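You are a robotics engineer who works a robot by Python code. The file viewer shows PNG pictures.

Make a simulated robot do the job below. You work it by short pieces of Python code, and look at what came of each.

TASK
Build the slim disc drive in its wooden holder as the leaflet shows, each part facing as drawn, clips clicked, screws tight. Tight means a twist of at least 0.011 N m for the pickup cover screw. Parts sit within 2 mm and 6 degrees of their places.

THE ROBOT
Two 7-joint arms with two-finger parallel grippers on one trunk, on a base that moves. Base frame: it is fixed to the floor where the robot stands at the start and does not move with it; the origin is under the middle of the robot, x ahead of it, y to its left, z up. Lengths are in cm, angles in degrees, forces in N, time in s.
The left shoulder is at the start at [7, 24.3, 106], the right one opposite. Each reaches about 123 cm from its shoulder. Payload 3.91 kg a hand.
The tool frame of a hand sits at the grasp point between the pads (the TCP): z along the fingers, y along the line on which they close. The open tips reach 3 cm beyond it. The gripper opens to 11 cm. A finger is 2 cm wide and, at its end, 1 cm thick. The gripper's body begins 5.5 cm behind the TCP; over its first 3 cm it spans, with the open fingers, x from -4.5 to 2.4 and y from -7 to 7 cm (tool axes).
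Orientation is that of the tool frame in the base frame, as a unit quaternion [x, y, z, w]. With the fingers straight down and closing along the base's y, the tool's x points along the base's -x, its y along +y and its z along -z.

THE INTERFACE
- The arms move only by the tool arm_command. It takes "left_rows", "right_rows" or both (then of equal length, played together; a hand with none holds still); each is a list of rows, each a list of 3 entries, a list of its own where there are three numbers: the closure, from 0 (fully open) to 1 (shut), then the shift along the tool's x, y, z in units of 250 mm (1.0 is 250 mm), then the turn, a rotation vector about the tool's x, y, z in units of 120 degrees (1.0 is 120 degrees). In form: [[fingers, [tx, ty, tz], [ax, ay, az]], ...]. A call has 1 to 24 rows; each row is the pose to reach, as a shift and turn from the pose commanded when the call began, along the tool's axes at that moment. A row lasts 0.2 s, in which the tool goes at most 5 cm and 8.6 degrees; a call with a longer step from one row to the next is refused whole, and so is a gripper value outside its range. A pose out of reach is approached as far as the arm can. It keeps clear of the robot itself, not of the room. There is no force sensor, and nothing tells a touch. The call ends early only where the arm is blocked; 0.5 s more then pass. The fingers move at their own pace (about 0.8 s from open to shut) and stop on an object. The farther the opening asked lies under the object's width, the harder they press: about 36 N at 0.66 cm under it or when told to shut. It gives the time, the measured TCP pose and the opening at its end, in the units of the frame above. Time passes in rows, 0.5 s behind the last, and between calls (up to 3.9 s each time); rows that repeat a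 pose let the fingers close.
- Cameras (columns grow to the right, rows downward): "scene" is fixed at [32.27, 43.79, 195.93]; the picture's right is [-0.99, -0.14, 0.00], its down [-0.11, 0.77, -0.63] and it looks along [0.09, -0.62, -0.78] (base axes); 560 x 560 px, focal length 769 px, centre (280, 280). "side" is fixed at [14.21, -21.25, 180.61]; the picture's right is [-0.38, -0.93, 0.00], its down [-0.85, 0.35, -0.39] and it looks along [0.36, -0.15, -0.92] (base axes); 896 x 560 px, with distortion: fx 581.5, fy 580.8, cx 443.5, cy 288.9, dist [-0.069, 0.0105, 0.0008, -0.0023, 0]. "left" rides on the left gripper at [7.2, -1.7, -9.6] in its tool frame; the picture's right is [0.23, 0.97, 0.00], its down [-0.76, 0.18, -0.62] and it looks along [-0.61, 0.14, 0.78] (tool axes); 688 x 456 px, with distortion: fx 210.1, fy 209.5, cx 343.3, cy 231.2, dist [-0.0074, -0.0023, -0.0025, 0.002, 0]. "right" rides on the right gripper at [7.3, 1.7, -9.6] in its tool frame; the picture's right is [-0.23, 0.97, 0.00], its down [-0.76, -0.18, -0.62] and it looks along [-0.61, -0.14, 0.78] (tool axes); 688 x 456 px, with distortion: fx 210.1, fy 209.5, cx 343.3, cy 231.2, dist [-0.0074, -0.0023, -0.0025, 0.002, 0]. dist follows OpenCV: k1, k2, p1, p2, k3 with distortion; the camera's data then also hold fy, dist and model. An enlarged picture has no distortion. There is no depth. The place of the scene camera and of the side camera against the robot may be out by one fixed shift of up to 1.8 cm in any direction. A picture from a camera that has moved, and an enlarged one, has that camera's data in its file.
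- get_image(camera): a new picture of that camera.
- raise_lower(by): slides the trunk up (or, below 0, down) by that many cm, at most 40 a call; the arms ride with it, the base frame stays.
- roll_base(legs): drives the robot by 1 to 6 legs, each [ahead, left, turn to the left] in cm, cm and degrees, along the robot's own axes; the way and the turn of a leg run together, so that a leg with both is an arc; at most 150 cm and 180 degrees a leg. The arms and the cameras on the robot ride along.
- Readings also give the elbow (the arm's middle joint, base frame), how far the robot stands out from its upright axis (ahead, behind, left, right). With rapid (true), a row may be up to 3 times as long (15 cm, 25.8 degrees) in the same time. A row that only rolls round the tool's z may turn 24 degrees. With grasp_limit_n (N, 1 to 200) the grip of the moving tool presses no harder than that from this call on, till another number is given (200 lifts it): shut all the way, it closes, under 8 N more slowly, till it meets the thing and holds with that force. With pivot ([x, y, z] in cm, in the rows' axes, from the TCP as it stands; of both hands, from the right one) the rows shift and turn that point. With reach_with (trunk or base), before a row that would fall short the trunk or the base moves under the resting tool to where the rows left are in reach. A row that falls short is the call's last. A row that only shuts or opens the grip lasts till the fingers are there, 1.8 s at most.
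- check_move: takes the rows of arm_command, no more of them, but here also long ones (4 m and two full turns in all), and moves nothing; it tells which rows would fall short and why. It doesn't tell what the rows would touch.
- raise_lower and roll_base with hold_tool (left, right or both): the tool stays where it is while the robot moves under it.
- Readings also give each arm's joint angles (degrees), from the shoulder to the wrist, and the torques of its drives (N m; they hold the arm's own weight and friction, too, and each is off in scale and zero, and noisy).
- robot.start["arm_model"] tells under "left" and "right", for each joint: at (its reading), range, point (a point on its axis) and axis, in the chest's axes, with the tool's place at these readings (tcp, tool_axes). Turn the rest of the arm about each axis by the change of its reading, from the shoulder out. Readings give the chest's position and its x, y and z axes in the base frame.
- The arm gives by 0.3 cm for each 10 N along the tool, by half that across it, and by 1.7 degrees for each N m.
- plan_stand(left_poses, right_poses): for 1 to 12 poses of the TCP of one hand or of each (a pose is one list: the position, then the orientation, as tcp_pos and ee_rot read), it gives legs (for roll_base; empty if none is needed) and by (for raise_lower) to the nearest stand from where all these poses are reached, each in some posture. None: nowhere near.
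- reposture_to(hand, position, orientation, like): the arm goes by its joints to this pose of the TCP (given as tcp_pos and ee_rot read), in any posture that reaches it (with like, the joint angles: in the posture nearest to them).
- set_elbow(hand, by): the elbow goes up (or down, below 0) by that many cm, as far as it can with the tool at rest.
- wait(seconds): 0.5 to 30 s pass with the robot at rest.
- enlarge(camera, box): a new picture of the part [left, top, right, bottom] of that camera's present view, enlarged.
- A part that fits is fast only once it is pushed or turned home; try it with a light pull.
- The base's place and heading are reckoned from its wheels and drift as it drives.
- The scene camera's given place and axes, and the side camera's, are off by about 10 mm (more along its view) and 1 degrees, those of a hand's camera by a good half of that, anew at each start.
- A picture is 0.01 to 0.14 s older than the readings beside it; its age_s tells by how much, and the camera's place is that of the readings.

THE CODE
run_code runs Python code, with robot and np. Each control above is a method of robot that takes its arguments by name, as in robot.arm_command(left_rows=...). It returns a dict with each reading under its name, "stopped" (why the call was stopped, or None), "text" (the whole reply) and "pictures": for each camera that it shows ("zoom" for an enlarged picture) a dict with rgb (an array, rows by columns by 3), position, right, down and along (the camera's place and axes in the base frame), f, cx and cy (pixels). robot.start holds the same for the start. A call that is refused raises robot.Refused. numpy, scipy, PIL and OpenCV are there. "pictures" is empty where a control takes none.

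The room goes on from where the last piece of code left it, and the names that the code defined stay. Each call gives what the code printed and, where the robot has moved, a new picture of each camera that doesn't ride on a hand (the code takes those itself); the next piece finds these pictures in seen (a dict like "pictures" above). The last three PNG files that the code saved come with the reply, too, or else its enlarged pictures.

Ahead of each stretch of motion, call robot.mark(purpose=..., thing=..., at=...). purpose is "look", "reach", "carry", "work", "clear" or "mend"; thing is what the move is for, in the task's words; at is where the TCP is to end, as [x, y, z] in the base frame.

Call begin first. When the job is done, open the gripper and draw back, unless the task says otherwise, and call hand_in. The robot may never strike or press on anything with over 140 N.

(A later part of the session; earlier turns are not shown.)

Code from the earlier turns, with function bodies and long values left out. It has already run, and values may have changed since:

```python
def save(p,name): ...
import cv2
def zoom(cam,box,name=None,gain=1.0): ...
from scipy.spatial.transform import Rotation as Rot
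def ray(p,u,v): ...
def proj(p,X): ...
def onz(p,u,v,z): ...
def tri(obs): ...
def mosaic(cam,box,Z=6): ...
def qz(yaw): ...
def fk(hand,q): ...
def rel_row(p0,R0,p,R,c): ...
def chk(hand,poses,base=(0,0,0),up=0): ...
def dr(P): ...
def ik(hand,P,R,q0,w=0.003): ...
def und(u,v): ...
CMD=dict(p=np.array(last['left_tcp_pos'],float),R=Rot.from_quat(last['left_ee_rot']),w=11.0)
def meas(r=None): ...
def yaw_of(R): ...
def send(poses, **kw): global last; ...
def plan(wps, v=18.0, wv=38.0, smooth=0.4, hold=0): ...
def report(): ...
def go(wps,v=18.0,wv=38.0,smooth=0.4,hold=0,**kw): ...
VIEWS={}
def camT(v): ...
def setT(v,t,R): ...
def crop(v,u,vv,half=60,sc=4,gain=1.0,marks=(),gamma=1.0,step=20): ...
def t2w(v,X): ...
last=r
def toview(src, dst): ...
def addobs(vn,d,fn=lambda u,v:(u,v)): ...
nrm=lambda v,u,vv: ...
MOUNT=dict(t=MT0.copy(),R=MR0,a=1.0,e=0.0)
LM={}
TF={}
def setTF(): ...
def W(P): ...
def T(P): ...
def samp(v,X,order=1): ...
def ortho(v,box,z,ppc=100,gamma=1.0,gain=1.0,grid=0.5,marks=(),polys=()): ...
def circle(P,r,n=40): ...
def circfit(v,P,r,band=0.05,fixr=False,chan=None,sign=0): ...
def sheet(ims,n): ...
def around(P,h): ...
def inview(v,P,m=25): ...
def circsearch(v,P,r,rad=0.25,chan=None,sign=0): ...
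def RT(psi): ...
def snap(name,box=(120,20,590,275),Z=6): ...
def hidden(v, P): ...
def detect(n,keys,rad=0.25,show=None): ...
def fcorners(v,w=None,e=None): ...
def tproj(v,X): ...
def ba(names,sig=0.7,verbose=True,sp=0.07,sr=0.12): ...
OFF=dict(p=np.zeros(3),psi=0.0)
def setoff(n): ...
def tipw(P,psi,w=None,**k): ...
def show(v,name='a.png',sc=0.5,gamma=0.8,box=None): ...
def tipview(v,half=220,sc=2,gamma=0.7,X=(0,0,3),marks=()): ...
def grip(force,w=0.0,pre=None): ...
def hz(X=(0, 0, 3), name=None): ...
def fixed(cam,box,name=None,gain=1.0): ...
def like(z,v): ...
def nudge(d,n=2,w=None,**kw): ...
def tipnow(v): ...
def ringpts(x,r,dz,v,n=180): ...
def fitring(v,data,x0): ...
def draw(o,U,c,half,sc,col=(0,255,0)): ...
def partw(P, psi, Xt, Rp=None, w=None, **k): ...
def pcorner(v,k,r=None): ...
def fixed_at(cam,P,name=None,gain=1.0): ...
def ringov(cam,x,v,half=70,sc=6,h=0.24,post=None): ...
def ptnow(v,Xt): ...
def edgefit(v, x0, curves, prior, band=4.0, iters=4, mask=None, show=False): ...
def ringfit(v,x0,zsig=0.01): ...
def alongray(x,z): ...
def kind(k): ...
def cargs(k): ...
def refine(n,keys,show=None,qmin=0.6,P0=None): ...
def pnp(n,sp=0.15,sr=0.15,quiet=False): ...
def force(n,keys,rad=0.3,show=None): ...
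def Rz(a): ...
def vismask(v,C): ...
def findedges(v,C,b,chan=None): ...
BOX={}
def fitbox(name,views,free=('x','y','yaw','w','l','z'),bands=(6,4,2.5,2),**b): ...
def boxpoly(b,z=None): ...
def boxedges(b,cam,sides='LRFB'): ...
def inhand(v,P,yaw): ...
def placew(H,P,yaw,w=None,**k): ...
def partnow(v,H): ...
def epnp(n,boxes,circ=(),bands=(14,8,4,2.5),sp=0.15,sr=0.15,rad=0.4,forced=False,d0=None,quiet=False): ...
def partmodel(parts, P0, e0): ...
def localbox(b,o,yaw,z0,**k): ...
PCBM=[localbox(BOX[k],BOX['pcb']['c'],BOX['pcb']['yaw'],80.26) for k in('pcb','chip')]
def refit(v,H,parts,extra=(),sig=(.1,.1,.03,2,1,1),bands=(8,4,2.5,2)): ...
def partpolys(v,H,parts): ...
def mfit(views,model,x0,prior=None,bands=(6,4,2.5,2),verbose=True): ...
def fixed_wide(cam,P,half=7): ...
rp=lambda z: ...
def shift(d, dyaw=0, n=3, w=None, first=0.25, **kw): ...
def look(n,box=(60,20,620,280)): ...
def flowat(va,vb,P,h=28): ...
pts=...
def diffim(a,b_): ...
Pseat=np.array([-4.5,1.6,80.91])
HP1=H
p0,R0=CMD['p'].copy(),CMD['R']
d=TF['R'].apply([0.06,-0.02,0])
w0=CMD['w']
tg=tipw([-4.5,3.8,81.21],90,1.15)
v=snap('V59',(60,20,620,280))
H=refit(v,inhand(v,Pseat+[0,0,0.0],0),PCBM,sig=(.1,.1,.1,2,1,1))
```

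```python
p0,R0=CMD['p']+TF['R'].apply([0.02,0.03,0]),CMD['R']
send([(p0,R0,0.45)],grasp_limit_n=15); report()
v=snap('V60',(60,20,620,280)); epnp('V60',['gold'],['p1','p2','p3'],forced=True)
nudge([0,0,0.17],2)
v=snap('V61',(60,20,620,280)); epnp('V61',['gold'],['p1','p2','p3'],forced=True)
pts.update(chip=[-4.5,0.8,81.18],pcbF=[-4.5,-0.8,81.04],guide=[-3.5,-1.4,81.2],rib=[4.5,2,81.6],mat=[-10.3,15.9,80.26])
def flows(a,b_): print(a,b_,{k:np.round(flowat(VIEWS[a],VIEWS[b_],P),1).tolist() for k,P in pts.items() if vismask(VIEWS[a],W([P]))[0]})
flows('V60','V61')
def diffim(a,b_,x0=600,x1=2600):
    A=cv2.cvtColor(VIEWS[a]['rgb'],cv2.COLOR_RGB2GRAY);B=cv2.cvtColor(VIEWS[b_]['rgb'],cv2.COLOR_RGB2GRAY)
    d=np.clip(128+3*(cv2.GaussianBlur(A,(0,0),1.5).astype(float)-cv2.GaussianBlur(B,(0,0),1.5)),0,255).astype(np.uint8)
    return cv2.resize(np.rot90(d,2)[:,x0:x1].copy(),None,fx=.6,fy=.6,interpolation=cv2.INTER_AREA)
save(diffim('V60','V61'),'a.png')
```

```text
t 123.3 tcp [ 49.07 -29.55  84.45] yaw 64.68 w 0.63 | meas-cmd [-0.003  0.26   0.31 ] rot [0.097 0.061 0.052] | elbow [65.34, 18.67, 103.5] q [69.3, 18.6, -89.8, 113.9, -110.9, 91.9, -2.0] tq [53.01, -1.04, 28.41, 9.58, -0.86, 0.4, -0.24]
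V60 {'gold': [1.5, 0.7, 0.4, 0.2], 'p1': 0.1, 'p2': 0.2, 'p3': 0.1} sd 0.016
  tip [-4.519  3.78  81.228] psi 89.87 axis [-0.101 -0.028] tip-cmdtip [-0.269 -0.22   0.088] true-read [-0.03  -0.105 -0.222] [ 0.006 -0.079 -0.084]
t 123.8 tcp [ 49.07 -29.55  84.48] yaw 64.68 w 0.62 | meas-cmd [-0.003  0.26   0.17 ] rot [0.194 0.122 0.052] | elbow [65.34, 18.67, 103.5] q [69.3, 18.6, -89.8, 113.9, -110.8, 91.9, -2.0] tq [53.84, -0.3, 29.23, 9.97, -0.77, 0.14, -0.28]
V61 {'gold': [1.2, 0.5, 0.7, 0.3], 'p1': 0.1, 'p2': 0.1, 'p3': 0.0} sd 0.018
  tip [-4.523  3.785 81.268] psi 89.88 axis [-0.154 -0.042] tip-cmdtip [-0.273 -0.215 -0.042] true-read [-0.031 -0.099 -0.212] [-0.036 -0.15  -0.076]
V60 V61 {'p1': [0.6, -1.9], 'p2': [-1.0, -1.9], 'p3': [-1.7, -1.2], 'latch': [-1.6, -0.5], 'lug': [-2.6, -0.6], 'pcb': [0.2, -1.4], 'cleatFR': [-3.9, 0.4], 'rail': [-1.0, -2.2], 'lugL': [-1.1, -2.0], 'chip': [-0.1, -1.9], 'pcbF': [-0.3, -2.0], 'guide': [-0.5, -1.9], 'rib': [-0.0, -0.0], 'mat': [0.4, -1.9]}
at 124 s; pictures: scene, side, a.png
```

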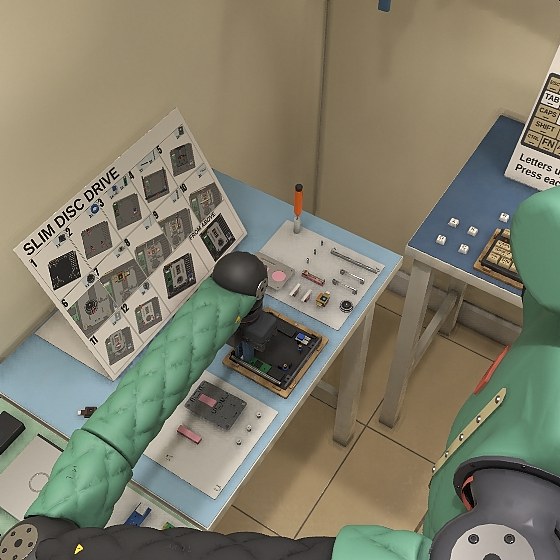

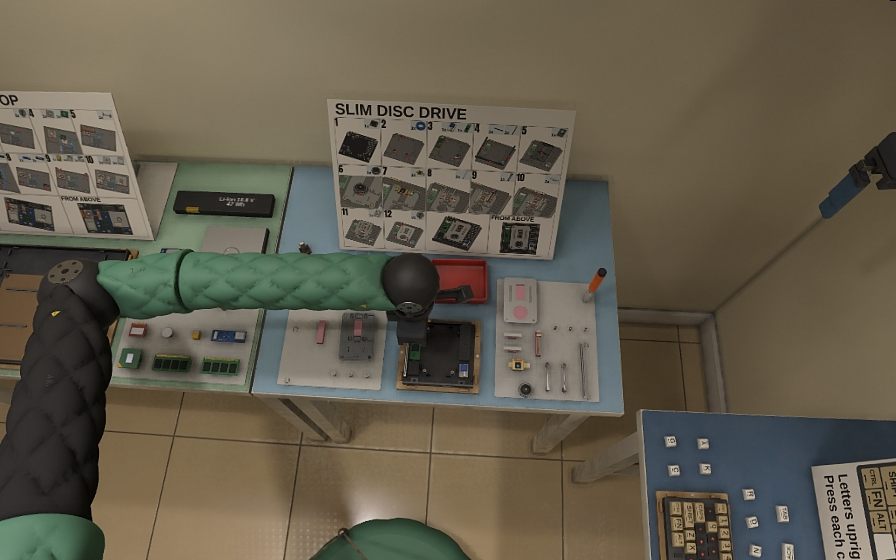

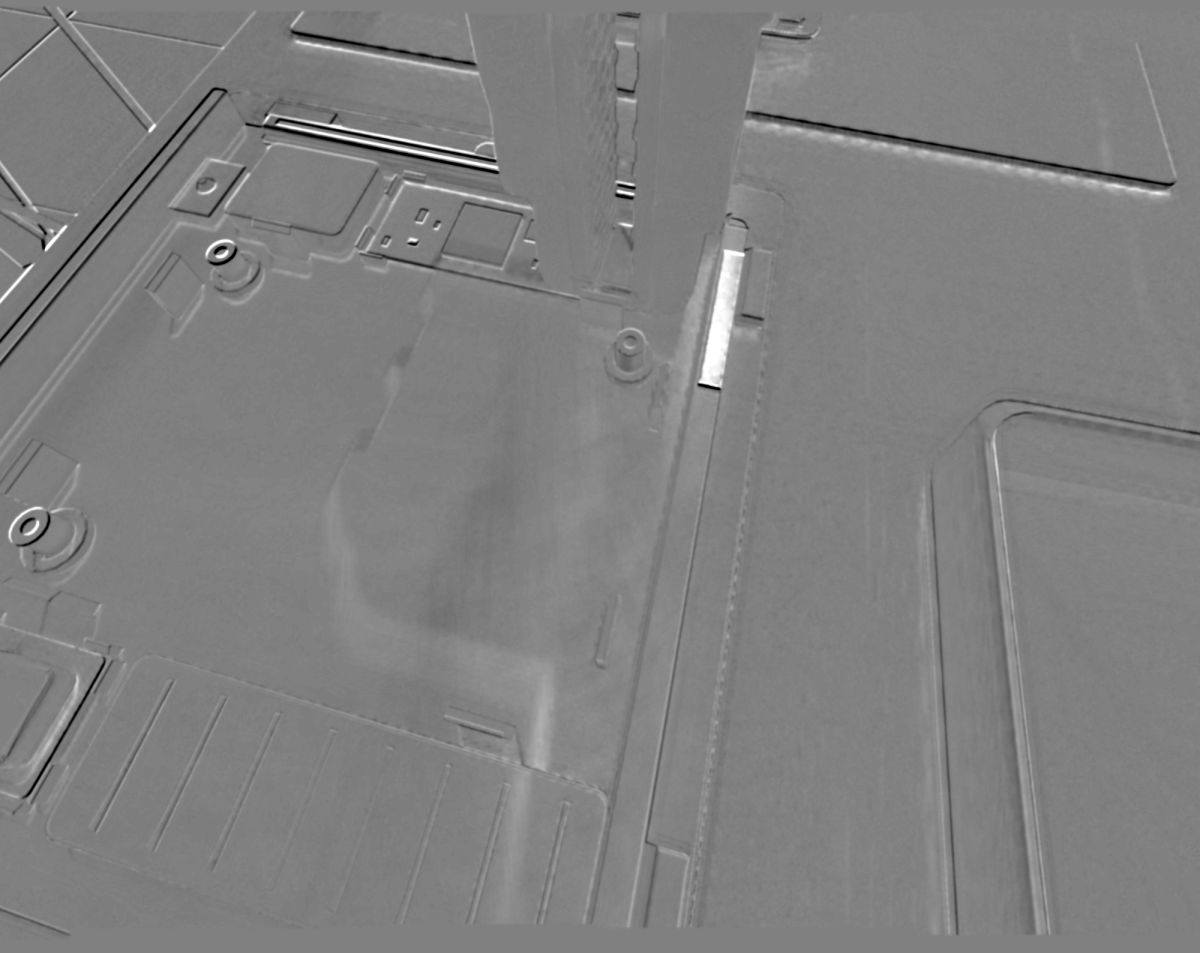

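```python
nudge([0,0,0.13],2)
v=snap('V62',(60,20,620,280)); epnp('V62',['gold'],['p1','p2','p3'],forced=True)
flows('V60','V62'); save(diffim('V60','V62'),'a.png')
```

```text
t 124.6 tcp [ 49.12 -29.6   84.56] yaw 64.84 w 0.39 | meas-cmd [0.047 0.21  0.12 ] rot [ 0.061 -0.097  0.211] | elbow [65.24, 18.41, 103.46] q [69.5, 18.5, -89.7, 114.0, -110.7, 92.1, -1.9] tq [53.39, -2.81, 27.08, 10.86, -0.27, 0.24, -0.44]
V62 {'gold': [0.7, 0.5, 0.6, 0.5], 'p1': 0.0, 'p2': 0.1, 'p3': 0.0} sd 0.016
  tip [-4.501  3.835 81.512] psi 89.89 axis [-0.201  0.181] tip-cmdtip [-0.251 -0.165  0.072] true-read [-0.03  -0.127 -0.048] [ 0.044 -0.152 -0.225]
V60 V62 {'p1': [4.8, -9.3], 'p2': [-6.1, -9.6], 'p3': [-13.1, -3.2], 'latch': [-15.5, 4.2], 'lug': [-18.5, 0.8], 'pcb': [-13.7, 13.3], 'cleatFR': [-28.2, 9.9], 'rail': [-4.5, -11.0], 'lugL': [-6.0, -9.7], 'chip': [0.9, -10.0], 'pcbF': [-1.1, -9.7], 'guide': [-2.4, -9.4], 'rib': [-0.0, -0.0], 'mat': [14.4, -12.2]}
at 125 s; pictures: scene, side, a.png
```

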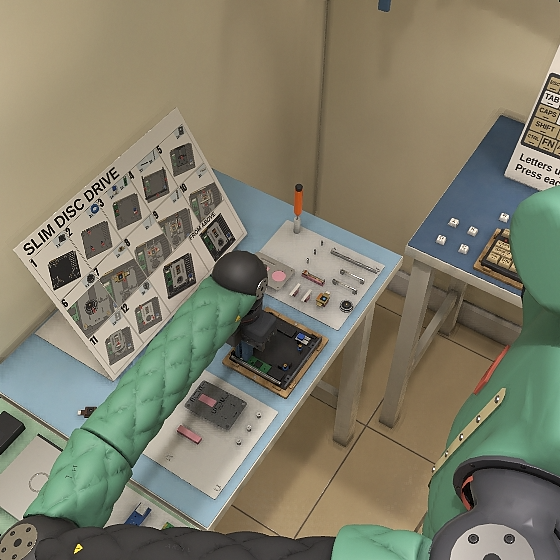

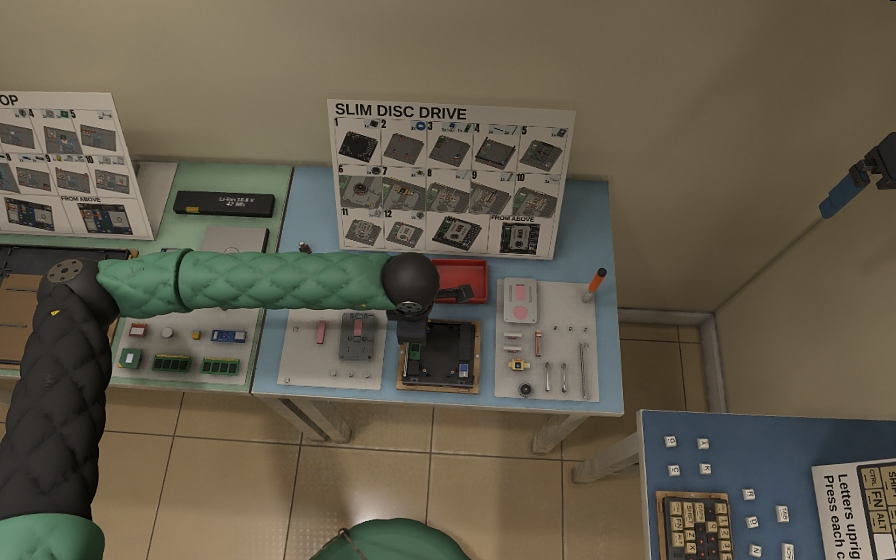

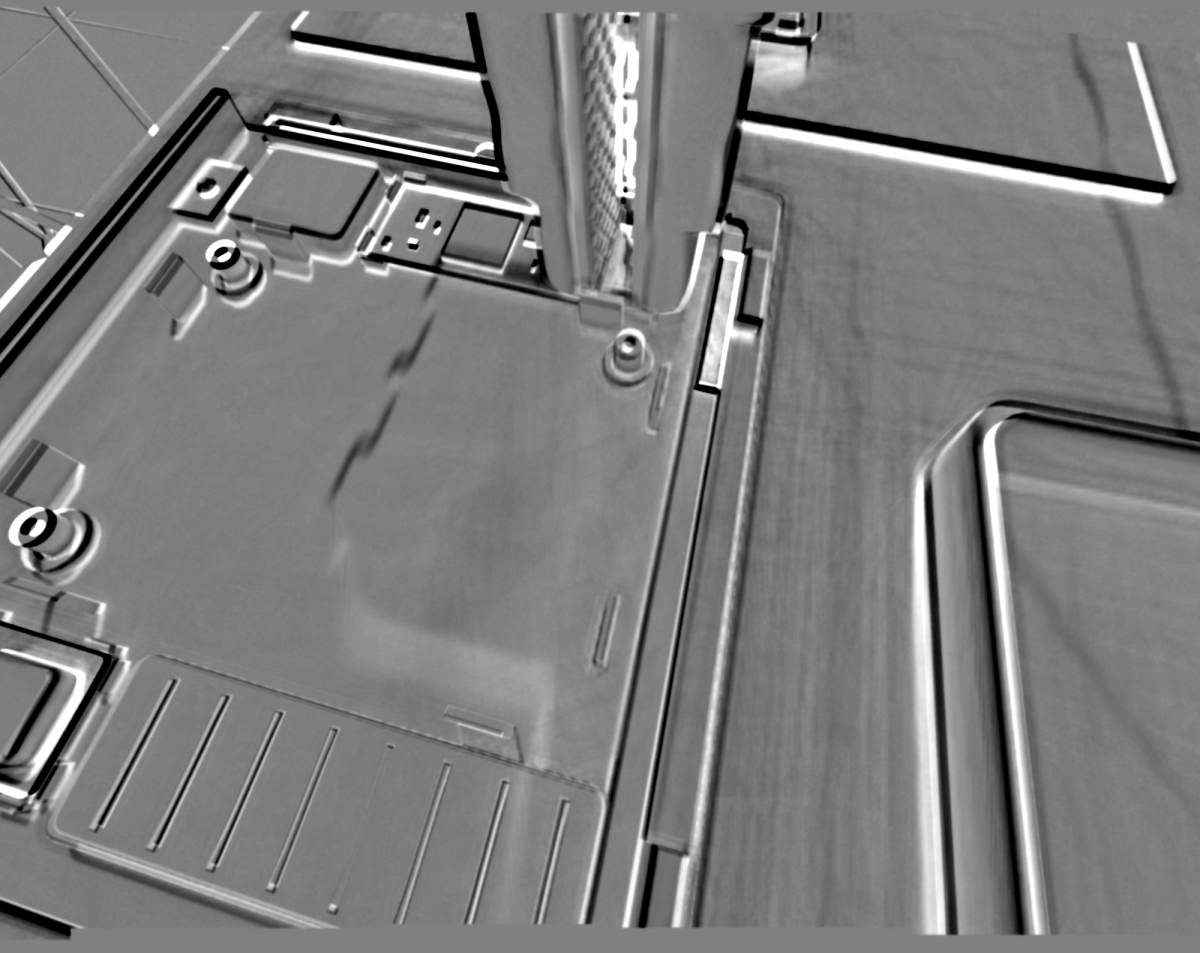

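```python
OFF['p']=np.array([-0.17,-0.2,0.06]); OFF['psi']=0.1
tg=tipw([4.62,-2.85,82.15],0,0.0)
robot.mark(purpose='reach',thing='eject latch, to press it home',at=list(map(float,tg['p'])))
go([dict(p=CMD['p']+[0,0,1.4],v=7),tipw([4.62,-2.85,82.9],0,0.0,wv=42),dict(tg,v=4)])
v=look('V63')
show(v,'a.png',0.45)
```

```text
t 127.9 tcp [ 39.35 -34.94  85.16] yaw -25.18 w 0.03 | meas-cmd [0.15  0.206 0.07 ] rot [ 0.198 -0.162  0.192] | elbow [65.37, 7.96, 108.93] q [77.0, 8.0, -98.6, 114.5, -106.6, 86.1, -78.6] tq [52.14, -4.63, 29.26, 9.06, -0.5, 0.19, -0.37]
V63 {'base': [0.8, 1.1, 1.0], 'p1': 1.1, 'p2': 4.8, 'p3': 0.2} sd 0.019
  tip [ 4.575 -2.633 82.048] psi 1.04 axis [-1.376  2.708] tip-cmdtip [-0.215  0.017 -0.042] true-read [ 0.107 -0.172 -0.116] [-0.136 -2.878  0.914]
at 128 s; pictures: scene, side, a.png
```

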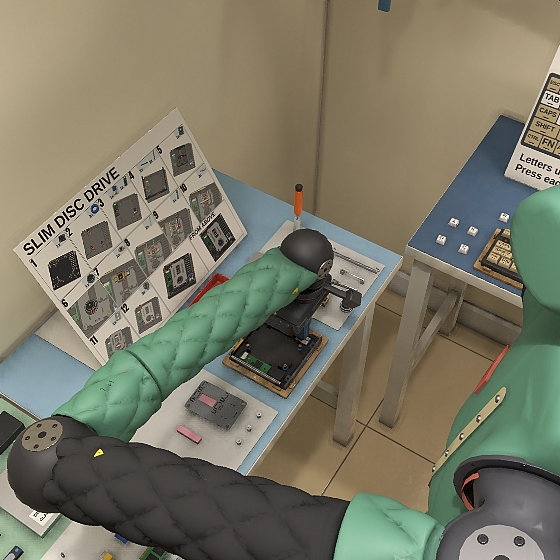

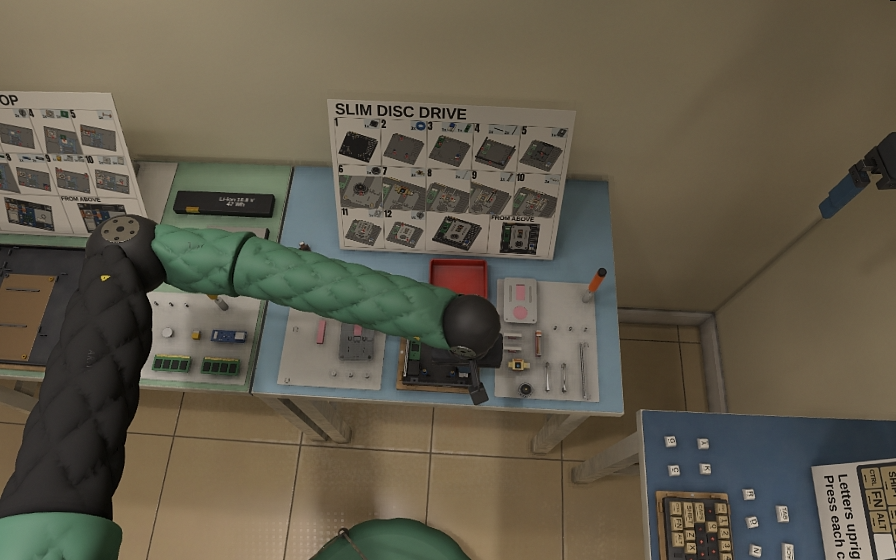

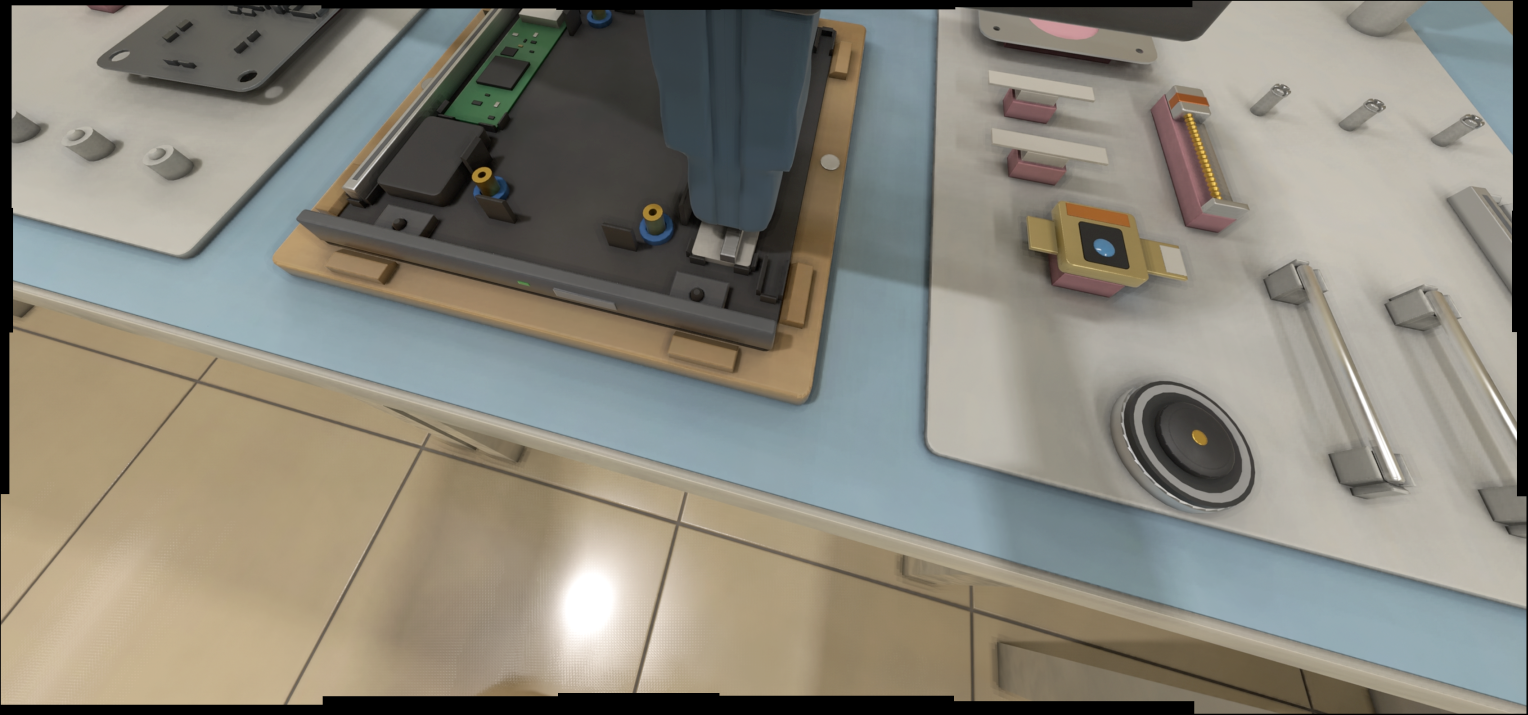

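```python
fitbox('bezS',['V45','V49','V50','V53','V59'],c=[0,-5.93],yaw=0,w=12.584,l=0.31,z=82.05,t=0,m=0.3,n=30,sides='FB',free=('y','yaw','l','z'),bands=(3,2,2))
BOX['pcbS'].update(c=[-4.5,1.6]); BOX['chipS'].update(c=[-4.5,0.8]); BOX['railL'].update(c=[-5.95,0.4],yaw=0)
BOX['baseR']=dict(BOX['base'],sides='R')
def look(n,boxes=None,circ=('p1','p2','p3'),box=(60,20,620,280),new=True,**k):
    v=snap(n,box) if new else VIEWS[n]
    if not new:
        v['tp'],v['tR']=v['tcp'],v['R']; setT(v,v['tcp']+v['R'].apply(MOUNT['t']),v['R']*MOUNT['R'])
    cs=[c for c in circ if inview(v,T(LM[c]),45) and vismask(v,np.array([LM[c]]))[0]]
    epnp(n,boxes or TRAY,cs,forced=True,**k); return v
TRAY=['gold','railL','bezS','chipS','baseR']
v=look('V63',new=False)
```

```text
bezS  fit [-5.924  0.166  0.307 82.05 ] n 292 med 0.39
V63 {'railL': [0.3, 0.2, 0.2], 'bezS': [0.5, 0.7], 'chipS': [0.6, 0.7, 0.0, 0.0], 'baseR': [0.1], 'p2': 0.2, 'p3': 0.1} sd 0.015
  tip [ 4.599 -2.682 82.098] psi 0.14 axis [-0.128  0.135] tip-cmdtip [-0.191 -0.032  0.008] true-read [ 0.066 -0.087 -0.062] [-0.141 -0.015  0.05 ]
at 128 s; pictures: none, as the robot has not moved
```

```python
BOX['bezS']['yaw']=0.05
robot.mark(purpose='work',thing='press the eject latch home',at=list(map(float,CMD['p']-[0,0,0.44])))
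p0,R0=CMD['p'].copy(),CMD['R']; d=TF['R'].apply([0.0,-0.12,0])
send([(p0+d+[0,0,z],R0,0.0) for z in(-0.3,-0.7,-1.05,-1.16,-1.16)]); report()
v=look('V64')
OFF['p']=np.array([-0.19,-0.07,0.04]); OFF['psi']=0.15
def tiltw(P,psi,rx=0,ry=0,w=None,**k):
    R=Rz(-OFF['psi'])*TF['R']*Rot.from_euler('xy',[rx,ry],degrees=True)*TF['R'].inv()*RT(psi); d=dict(p=W(np.array(P,float)-OFF['p'])-R.apply([0,0,3]),R=R,**k)
    if w is not None: d['w']=w
    return d
tg=tiltw([4.70,-4.38,81.95],0,-8,0,0.75)
robot.mark(purpose='reach',thing='eject latch, for a light pull',at=list(map(float,tg['p'])))
go([tipw([4.62,-2.85,82.15],0,0.1,v=5),tiltw([4.70,-4.38,82.2],0,-8,0,0.75,v=5),dict(tg,v=3)],smooth=0.3)
v=look('V65'); save(tipview(v,200,2,0.6),'a.png')
```

```text
t 129.0 tcp [ 39.07 -34.95  84.84] yaw -25.07 w 0.03 | meas-cmd [-0.022  0.145  0.91 ] rot [-0.076 -0.335  0.304] | elbow [65.29, 7.68, 108.79] q [76.7, 7.9, -99.0, 114.4, -107.2, 85.8, -78.5] tq [42.6, -2.62, 13.27, 7.42, -0.21, -0.03, -0.35]
V64 {'railL': [0.4, 0.2, 0.0], 'bezS': [0.6, 0.3], 'chipS': [0.5, 0.5, 0.2, 0.2], 'baseR': [0.1], 'p2': 0.2, 'p3': 0.3} sd 0.017
  tip [ 4.637 -2.817 81.66 ] psi 0.14 axis [0.051 0.306] tip-cmdtip [-0.153 -0.047  0.73 ] true-read [-0.034  0.018 -0.18 ] [-0.102  0.081 -0.065]
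t 130.4 tcp [ 38.06 -34.63  84.97] yaw -25.37 w 0.85 | meas-cmd [0.026 0.077 0.089] rot [ 0.076 -0.022  0.049] | elbow [65.24, 7.99, 107.65] q [75.2, 8.2, -97.0, 112.9, -99.5, 86.1, -81.4] tq [52.47, -2.46, 27.74, 9.75, -0.34, 0.15, -0.51]
V65 {'railL': [1.3, 0.4, 1.6], 'bezS': [0.6, 1.4], 'chipS': [0.3, None, 0.4], 'p2': 0.6} sd 0.056
  tip [ 4.846 -4.306 81.781] psi 0.63 axis [-1.867 -8.758] tip-cmdtip [-0.044  0.004 -0.129] true-read [ 0.134  0.054 -0.225] [ 2.05  -0.121  0.743]
at 130 s; pictures: scene, side, a.png
```

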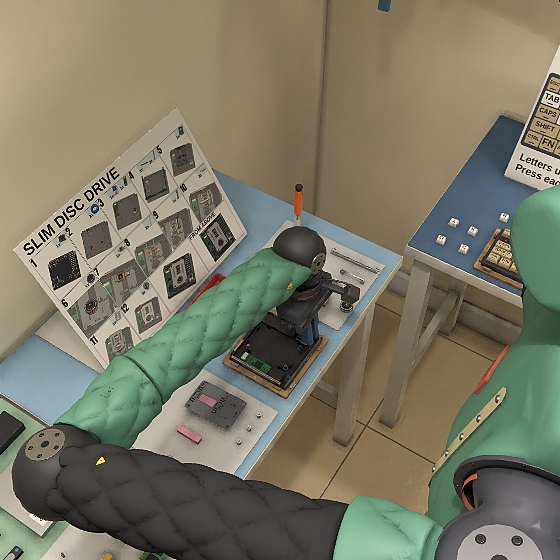

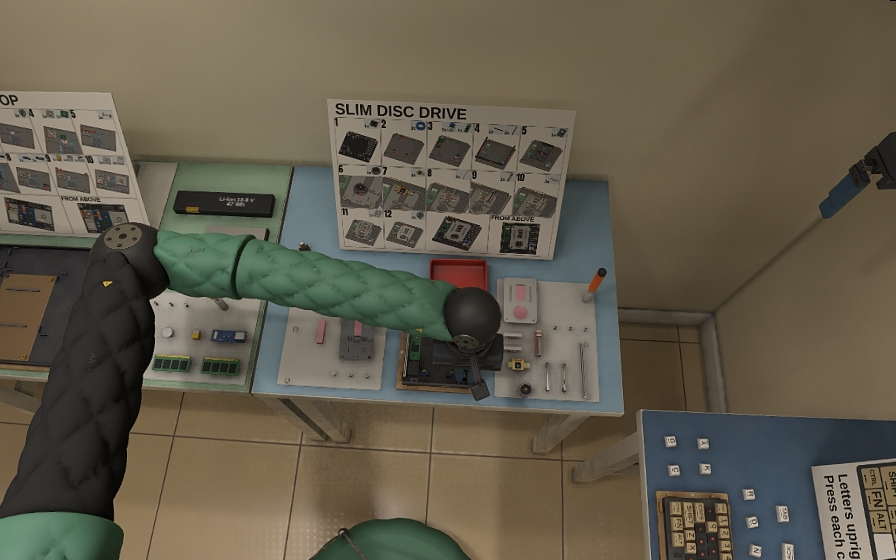

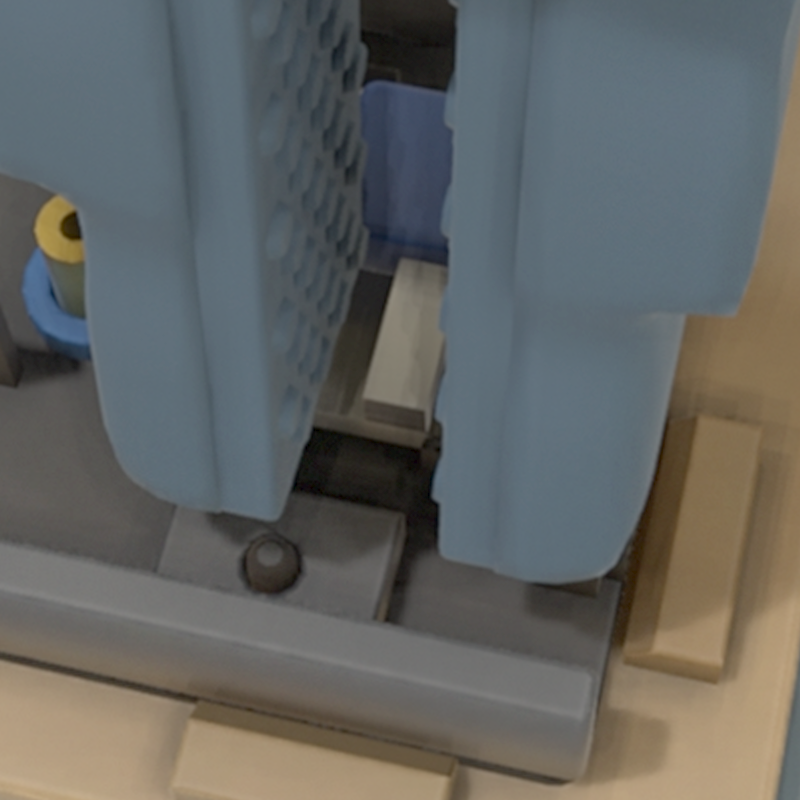

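```python
BOX['lugR']=dict(c=[4.2,-5.297],yaw=0,w=1.4,l=1.0,z=81.28,t=0,m=0.1,n=10,sides='LRB')
BOX['lugL']=dict(BOX['lugR'],c=[-4.2,-5.297])
BOX['bezE']=dict(BOX['bezS'],m=0.03,sides='R',n=6)
fitbox('lever2',['V40','V41','V45','V53','V63'],sides='LRF',free=('x','y','yaw','w','z'),bands=(3,2,2))
fitbox('lugR',['V41','V45','V53','V63'],free=('x','y','w','z'),bands=(3,2,2))
v=look('V65',TRAY+['lever2','lugR','bezE'],new=False,sr=0.05)
save(ortho(v,(2.8,-6.6,7,-2),81.49,180,0.6,polys=[boxpoly(BOX[k]) for k in('lever2','lugR','bezS')]),'a.png')
```

```text
lever2  fit [ 4.704 -3.722  0.229  0.357 81.521] n 83 med 0.28
lugR  fit [ 4.203 -5.3    1.399 81.277] n 90 med 0.42
V65 {'railL': [0.5, 0.3, 0.2], 'bezS': [0.5, 1.4], 'chipS': [0.3, 0.5, 0.3], 'lever2': [None, 0.3], 'lugR': [0.5, 0.2, 0.6], 'bezE': [0.4], 'p2': 0.3} sd 0.014
  tip [ 4.759 -4.334 81.898] psi 0.02 axis [-0.065 -7.971] tip-cmdtip [-0.131 -0.024 -0.012] true-read [-0.048 -0.015 -0.101] [-0.015 -0.011  0.125]
at 130 s; pictures: a.png
```

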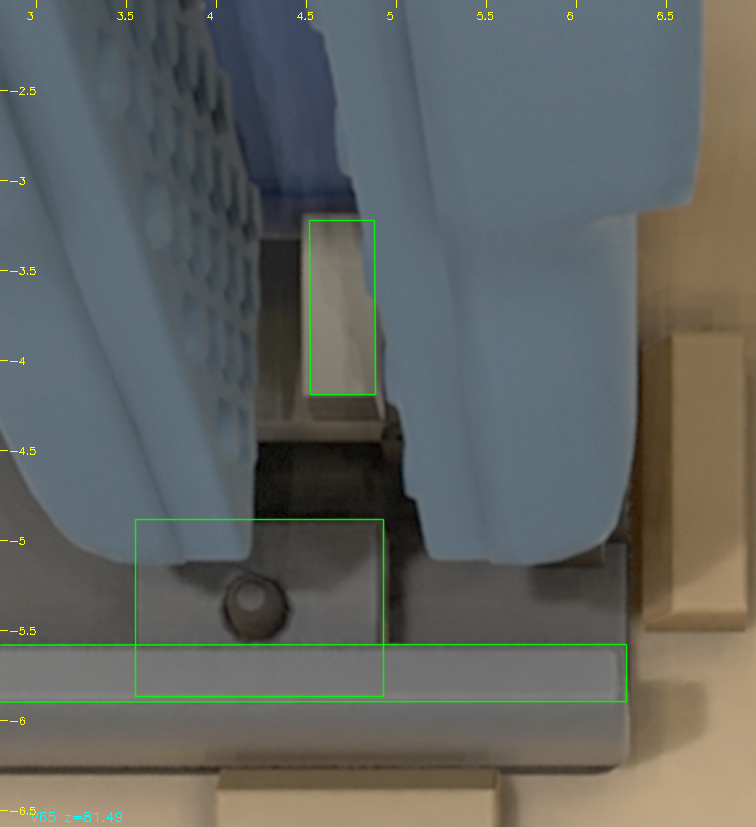

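```python
robot.mark(purpose='work',thing='light pull on the eject latch',at=list(map(float,CMD['p']-[0,0,0.5])))
shift([-0.045,-0.04,-0.6],0,3)
send([(CMD['p'],CMD['R'],0.08)],grasp_limit_n=15); report()
LB=TRAY+['lugR','bezE']
v=look('V66',LB,sr=0.05)
if 0.2<last['left_width']<0.45:
    nudge([0,0,0.22],2)
    v=look('V67',LB,sr=0.05)
    pts.update(lever=[4.7,-4.15,81.49],plateF=[4.3,-4.2,81.15])
    flows('V66','V67'); save(diffim('V66','V67'),'a.png')
    save(sheet([tipview(VIEWS[n],200,2,0.6) for n in('V66','V67')],2),'b.png')
```

```text
t 131.2 tcp [ 38.   -34.63  84.46] yaw -25.38 w 0.85 | meas-cmd [-0.017  0.019  0.179] rot [ 0.05  -0.133  0.047] | elbow [65.21, 8.25, 107.38] q [74.9, 8.3, -97.4, 112.8, -100.0, 85.9, -81.5] tq [51.94, -4.3, 28.22, 9.39, -0.33, 0.11, -0.31]
t 132.3 tcp [ 38.02 -34.63  84.47] yaw -25.37 w 0.27 | meas-cmd [0.003 0.019 0.189] rot [-0.036  0.004  0.057] | elbow [65.02, 8.48, 107.1] q [74.9, 8.3, -97.3, 112.8, -100.0, 85.8, -81.5] tq [52.05, -3.59, 27.82, 9.99, 0.01, 0.46, -0.48]
V66 {'railL': [2.6, 0.7, 0.8], 'bezS': [0.6, 1.3], 'chipS': [None, 1.3], 'lugR': [0.6, 1.1], 'bezE': [0.6], 'p2': 5.7} sd 0.026
  tip [ 4.661 -4.377 81.418] psi 0.02 axis [-0.031 -8.018] tip-cmdtip [-0.184 -0.027  0.108] true-read [-0.165 -0.02  -0.081] [0.085 0.021 0.112]
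t 133.1 tcp [ 37.99 -34.5   84.61] yaw -25.36 w 0.31 | meas-cmd [-0.027  0.149  0.109] rot [-0.011  0.115  0.059] | elbow [65.12, 8.3, 107.53] q [75.0, 8.4, -97.2, 112.8, -99.7, 85.9, -81.6] tq [51.44, -4.01, 28.75, 9.34, -0.28, 0.31, -0.29]
V67 {'railL': [2.2, 0.9, 0.5], 'bezS': [0.8, 0.6], 'chipS': [1.1, 0.2], 'lugR': [2.1, 1.2], 'bezE': [0.3], 'p2': 7.4} sd 0.039
  tip [ 4.672 -4.419 81.54 ] psi -0.17 axis [-0.795 -8.433] tip-cmdtip [-0.173 -0.069  0.01 ] true-read [-0.009  0.043 -0.103] [ 0.913 -0.029 -0.078]
V66 V67 {'p2': [-4.2, -7.3], 'wr': [3.9, -10.6], 'wl': [-14.9, -0.0], 'cleatFR': [4.1, -9.1], 'rail': [-10.1, -10.3], 'lugL': [-8.0, -8.0], 'peg': [-12.6, -14.7], 'pcbF': [-5.6, -9.4], 'guide': [-5.0, -8.7]}
at 133 s; pictures: scene, side, a.png, b.png
```

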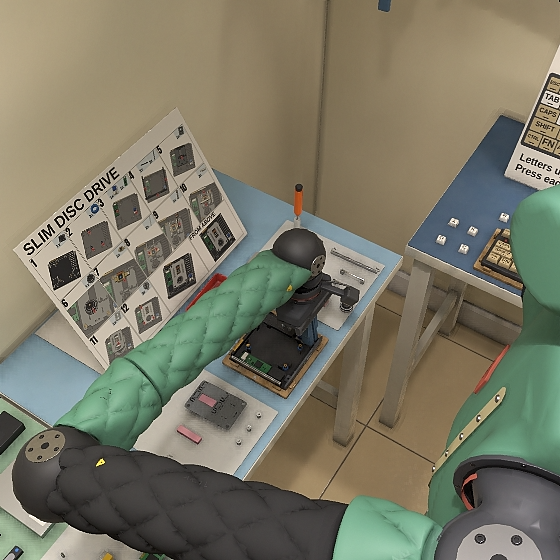

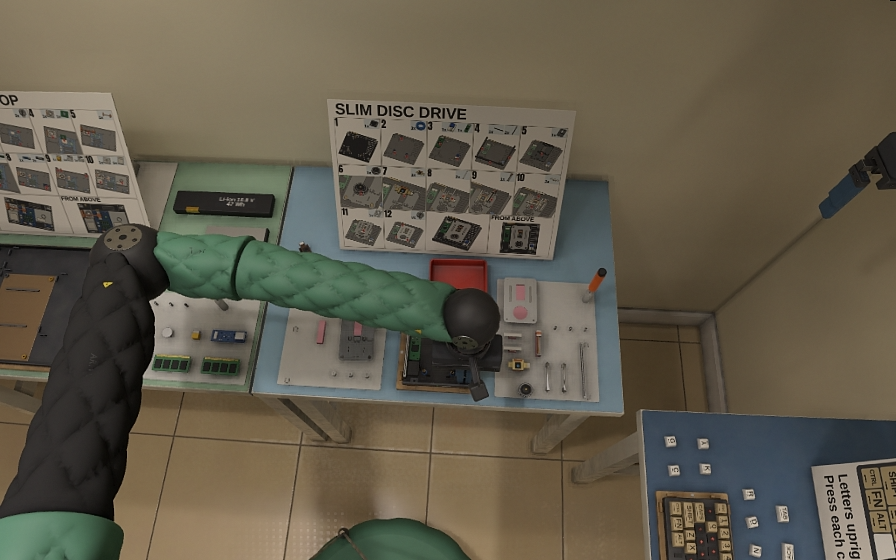

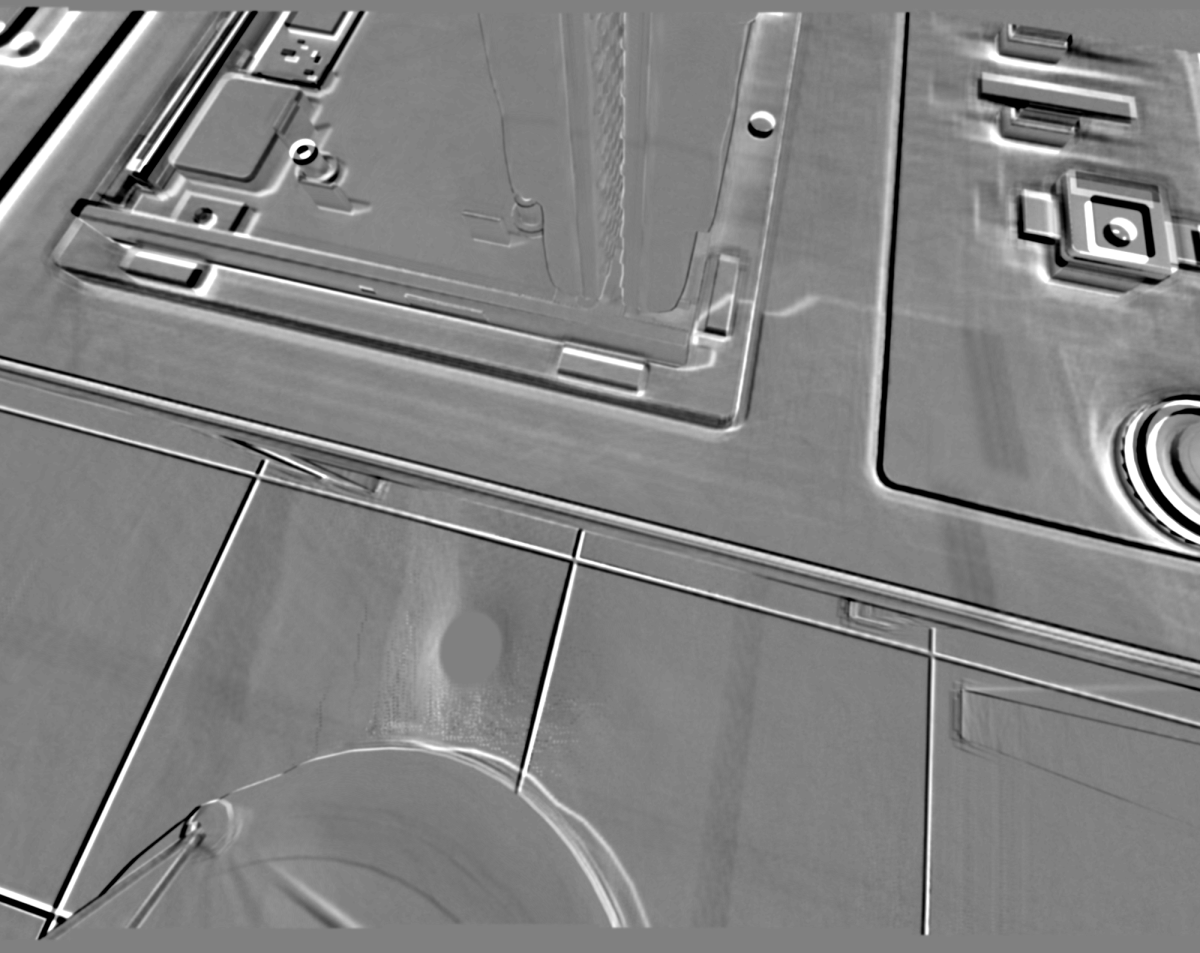

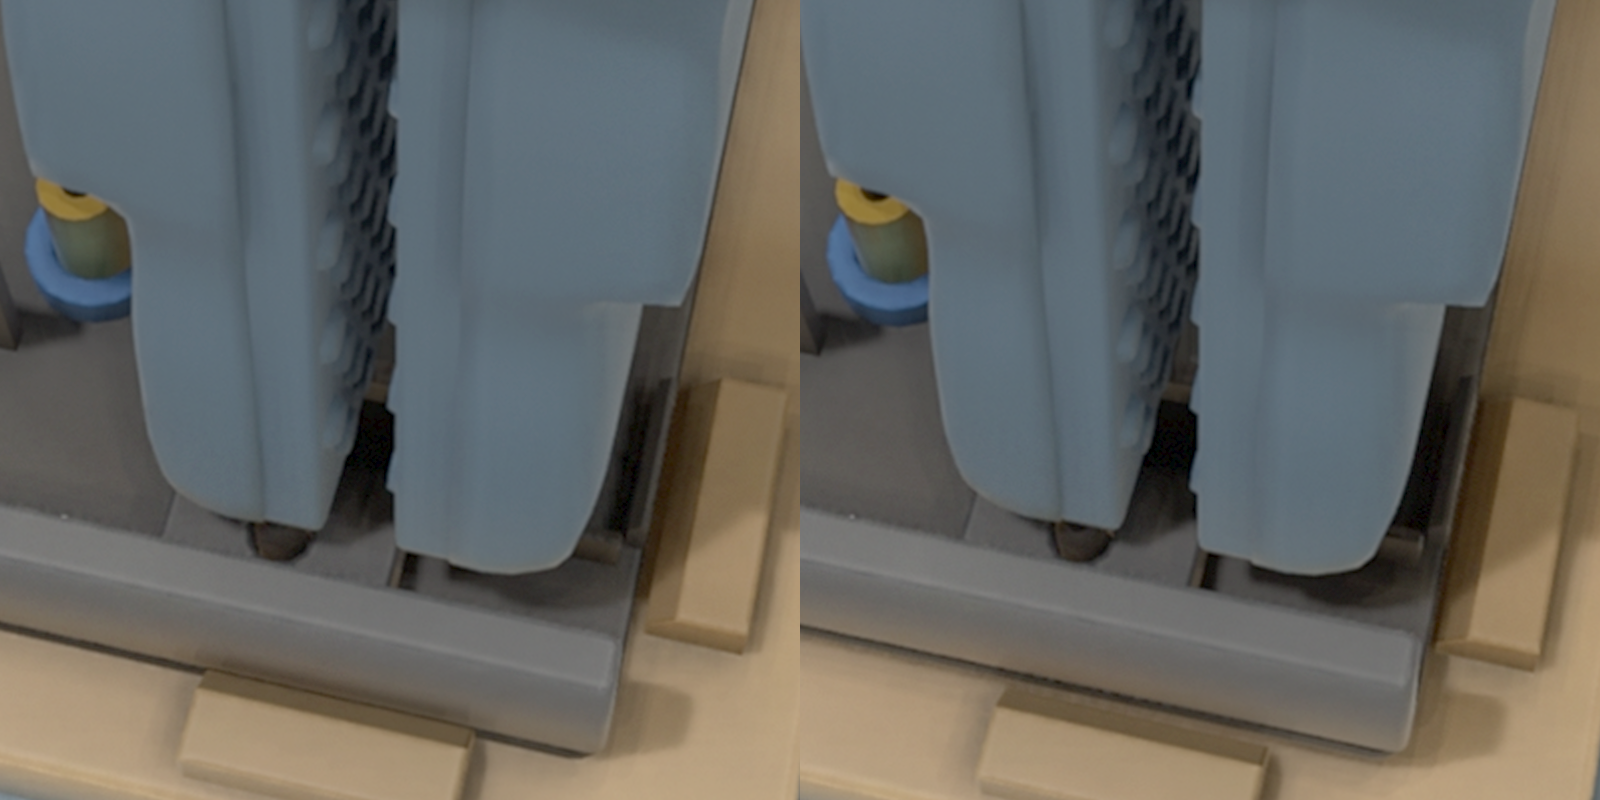

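```python
robot.mark(purpose='clear',thing='eject latch',at=list(map(float,CMD['p']+[0,0,1.5])))
p0,R0=CMD['p'].copy(),CMD['R']
send([(p0+[0,0,-0.14],R0,0.08),(p0+[0,0,-0.14],R0,0.8),(p0+[0,0,-0.1],R0,0.8)])
b=BOX['rail2']; OFF['p']=np.array([-0.17,-0.15,0.05]); OFF['psi']=0.1
tg=tipw([b['c'][0],b['c'][1],81.8],b['yaw'],1.3)
robot.mark(purpose='reach',thing='right side rail',at=list(map(float,tg['p'])))
go([dict(p=p0+[0,0,1.6],v=7),tipw([b['c'][0]-1,b['c'][1],83.3],b['yaw'],1.3),dict(tg,v=6)])
v=snap('V68',(60,20,620,280)); epnp('V68',['matR','rail2'],['sp'])
show(v,'a.png',0.5)
```

```text
t 137.0 tcp [ 31.24 -54.92  84.81] yaw -24.24 w 1.22 | meas-cmd [0.095 0.187 0.06 ] rot [ 0.16   0.2   -0.211] | elbow [56.22, -11.22, 109.2] q [76.3, -14.5, -98.1, 90.5, -103.7, 85.5, -79.3] tq [51.41, -7.42, 29.67, 9.43, -0.54, 0.05, -0.32]
V68 {'matR': [0.0, 0.2, 0.1], 'rail2': [0.4, 0.5, 0.1], 'sp': 0.6} sd 0.019
  tip [26.021 -1.461 81.713] psi 1.07 axis [-0.212 -0.196] tip-cmdtip [-0.258 -0.048 -0.037] true-read [-0.037 -0.044 -0.098] [ 0.116 -0.113  0.037]
at 137 s; pictures: scene, side, a.png
```

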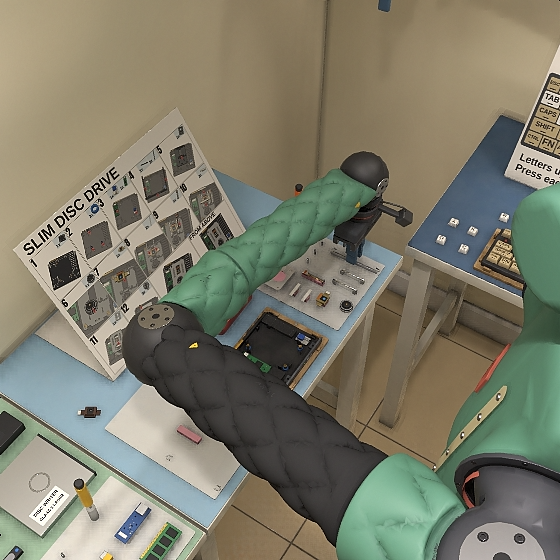

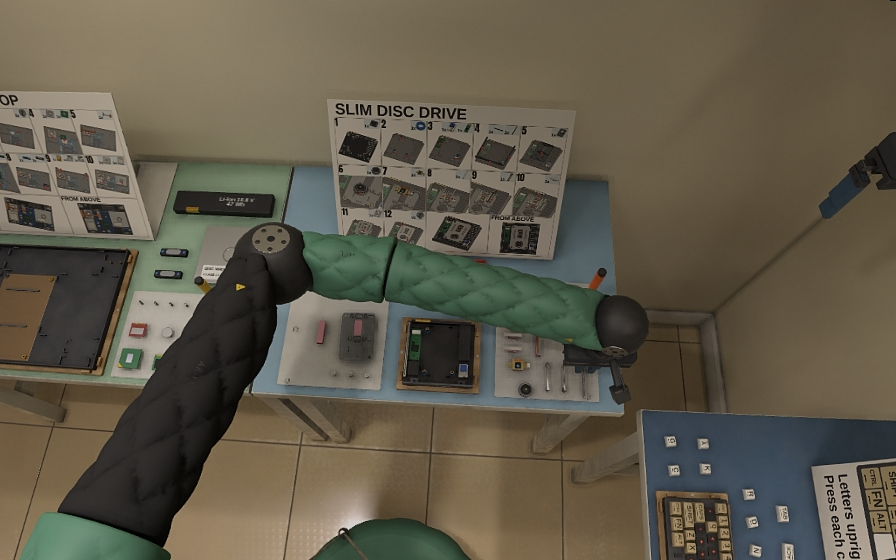

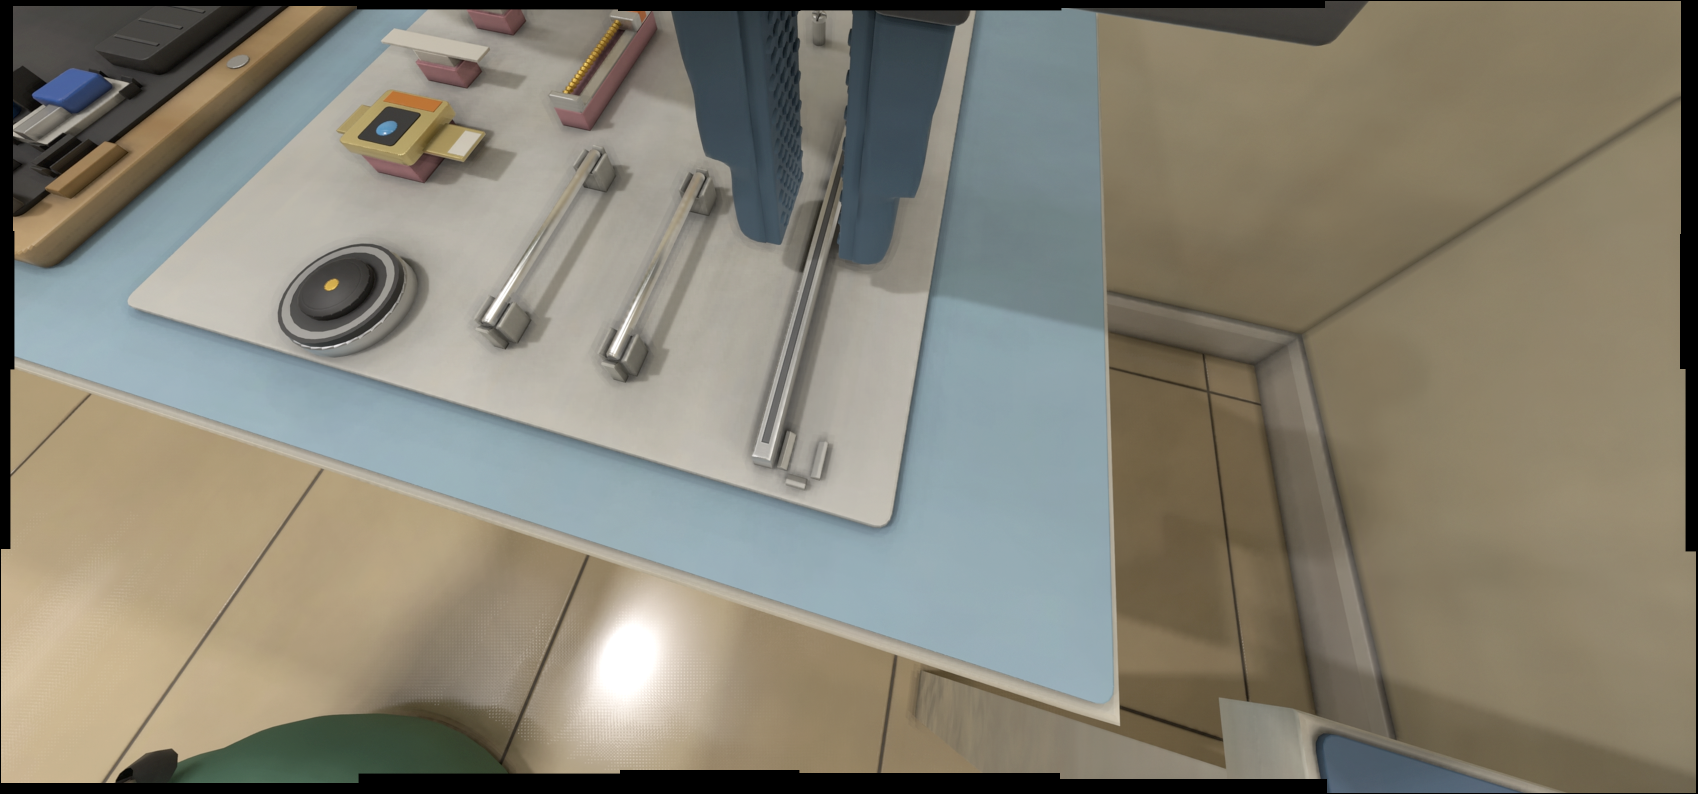

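```python
OFF['p']=np.array([-0.23,-0.08,0.02]); OFF['psi']=-0.05
tg=tipw([b['c'][0],b['c'][1],80.78],b['yaw'],1.0)
robot.mark(purpose='reach',thing='right side rail',at=list(map(float,tg['p'])))
go([dict(tg,v=4)])
send([(CMD['p'],CMD['R'],0.12)],grasp_limit_n=18); report()
v=snap('V69',(60,20,620,280)); epnp('V69',['matR'],['sp'],sr=0.08)
fitbox('rail2b',['V69'],free=('x','y','yaw'),**BOX['rail2'])
save(tipview(v),'a.png')
```

```text
t 138.4 tcp [ 31.06 -54.96  83.9 ] yaw -23.90 w 1.06 | meas-cmd [0.004 0.172 0.14 ] rot [ 0.16   0.201 -0.025] | elbow [55.78, -11.16, 108.3] q [75.0, -14.5, -98.3, 90.0, -104.8, 85.4, -79.4] tq [50.43, -9.14, 29.5, 10.3, -0.36, 0.32, -0.57]
t 139.2 tcp [ 31.08 -54.94  83.91] yaw -24.01 w 0.26 | meas-cmd [0.024 0.192 0.15 ] rot [-0.201  0.16  -0.137] | elbow [55.77, -10.94, 108.27] q [75.0, -14.4, -98.2, 90.3, -105.0, 85.2, -79.2] tq [49.52, -7.99, 29.24, 9.27, -0.41, 0.23, -0.41]
V69 {'matR': [0.0, 0.4, 0.2], 'sp': 0.6} sd 0.018
  tip [26.131 -1.575 80.789] psi 1.36 axis [ 0.241 -0.07 ] tip-cmdtip [-0.209 -0.093  0.029] true-read [-0.038 -0.03  -0.121] [0.012 0.007 0.101]
rail2b  fit [26.145 -1.49   1.358] n 37 med 0.0
at 139 s; pictures: scene, side, a.png
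```

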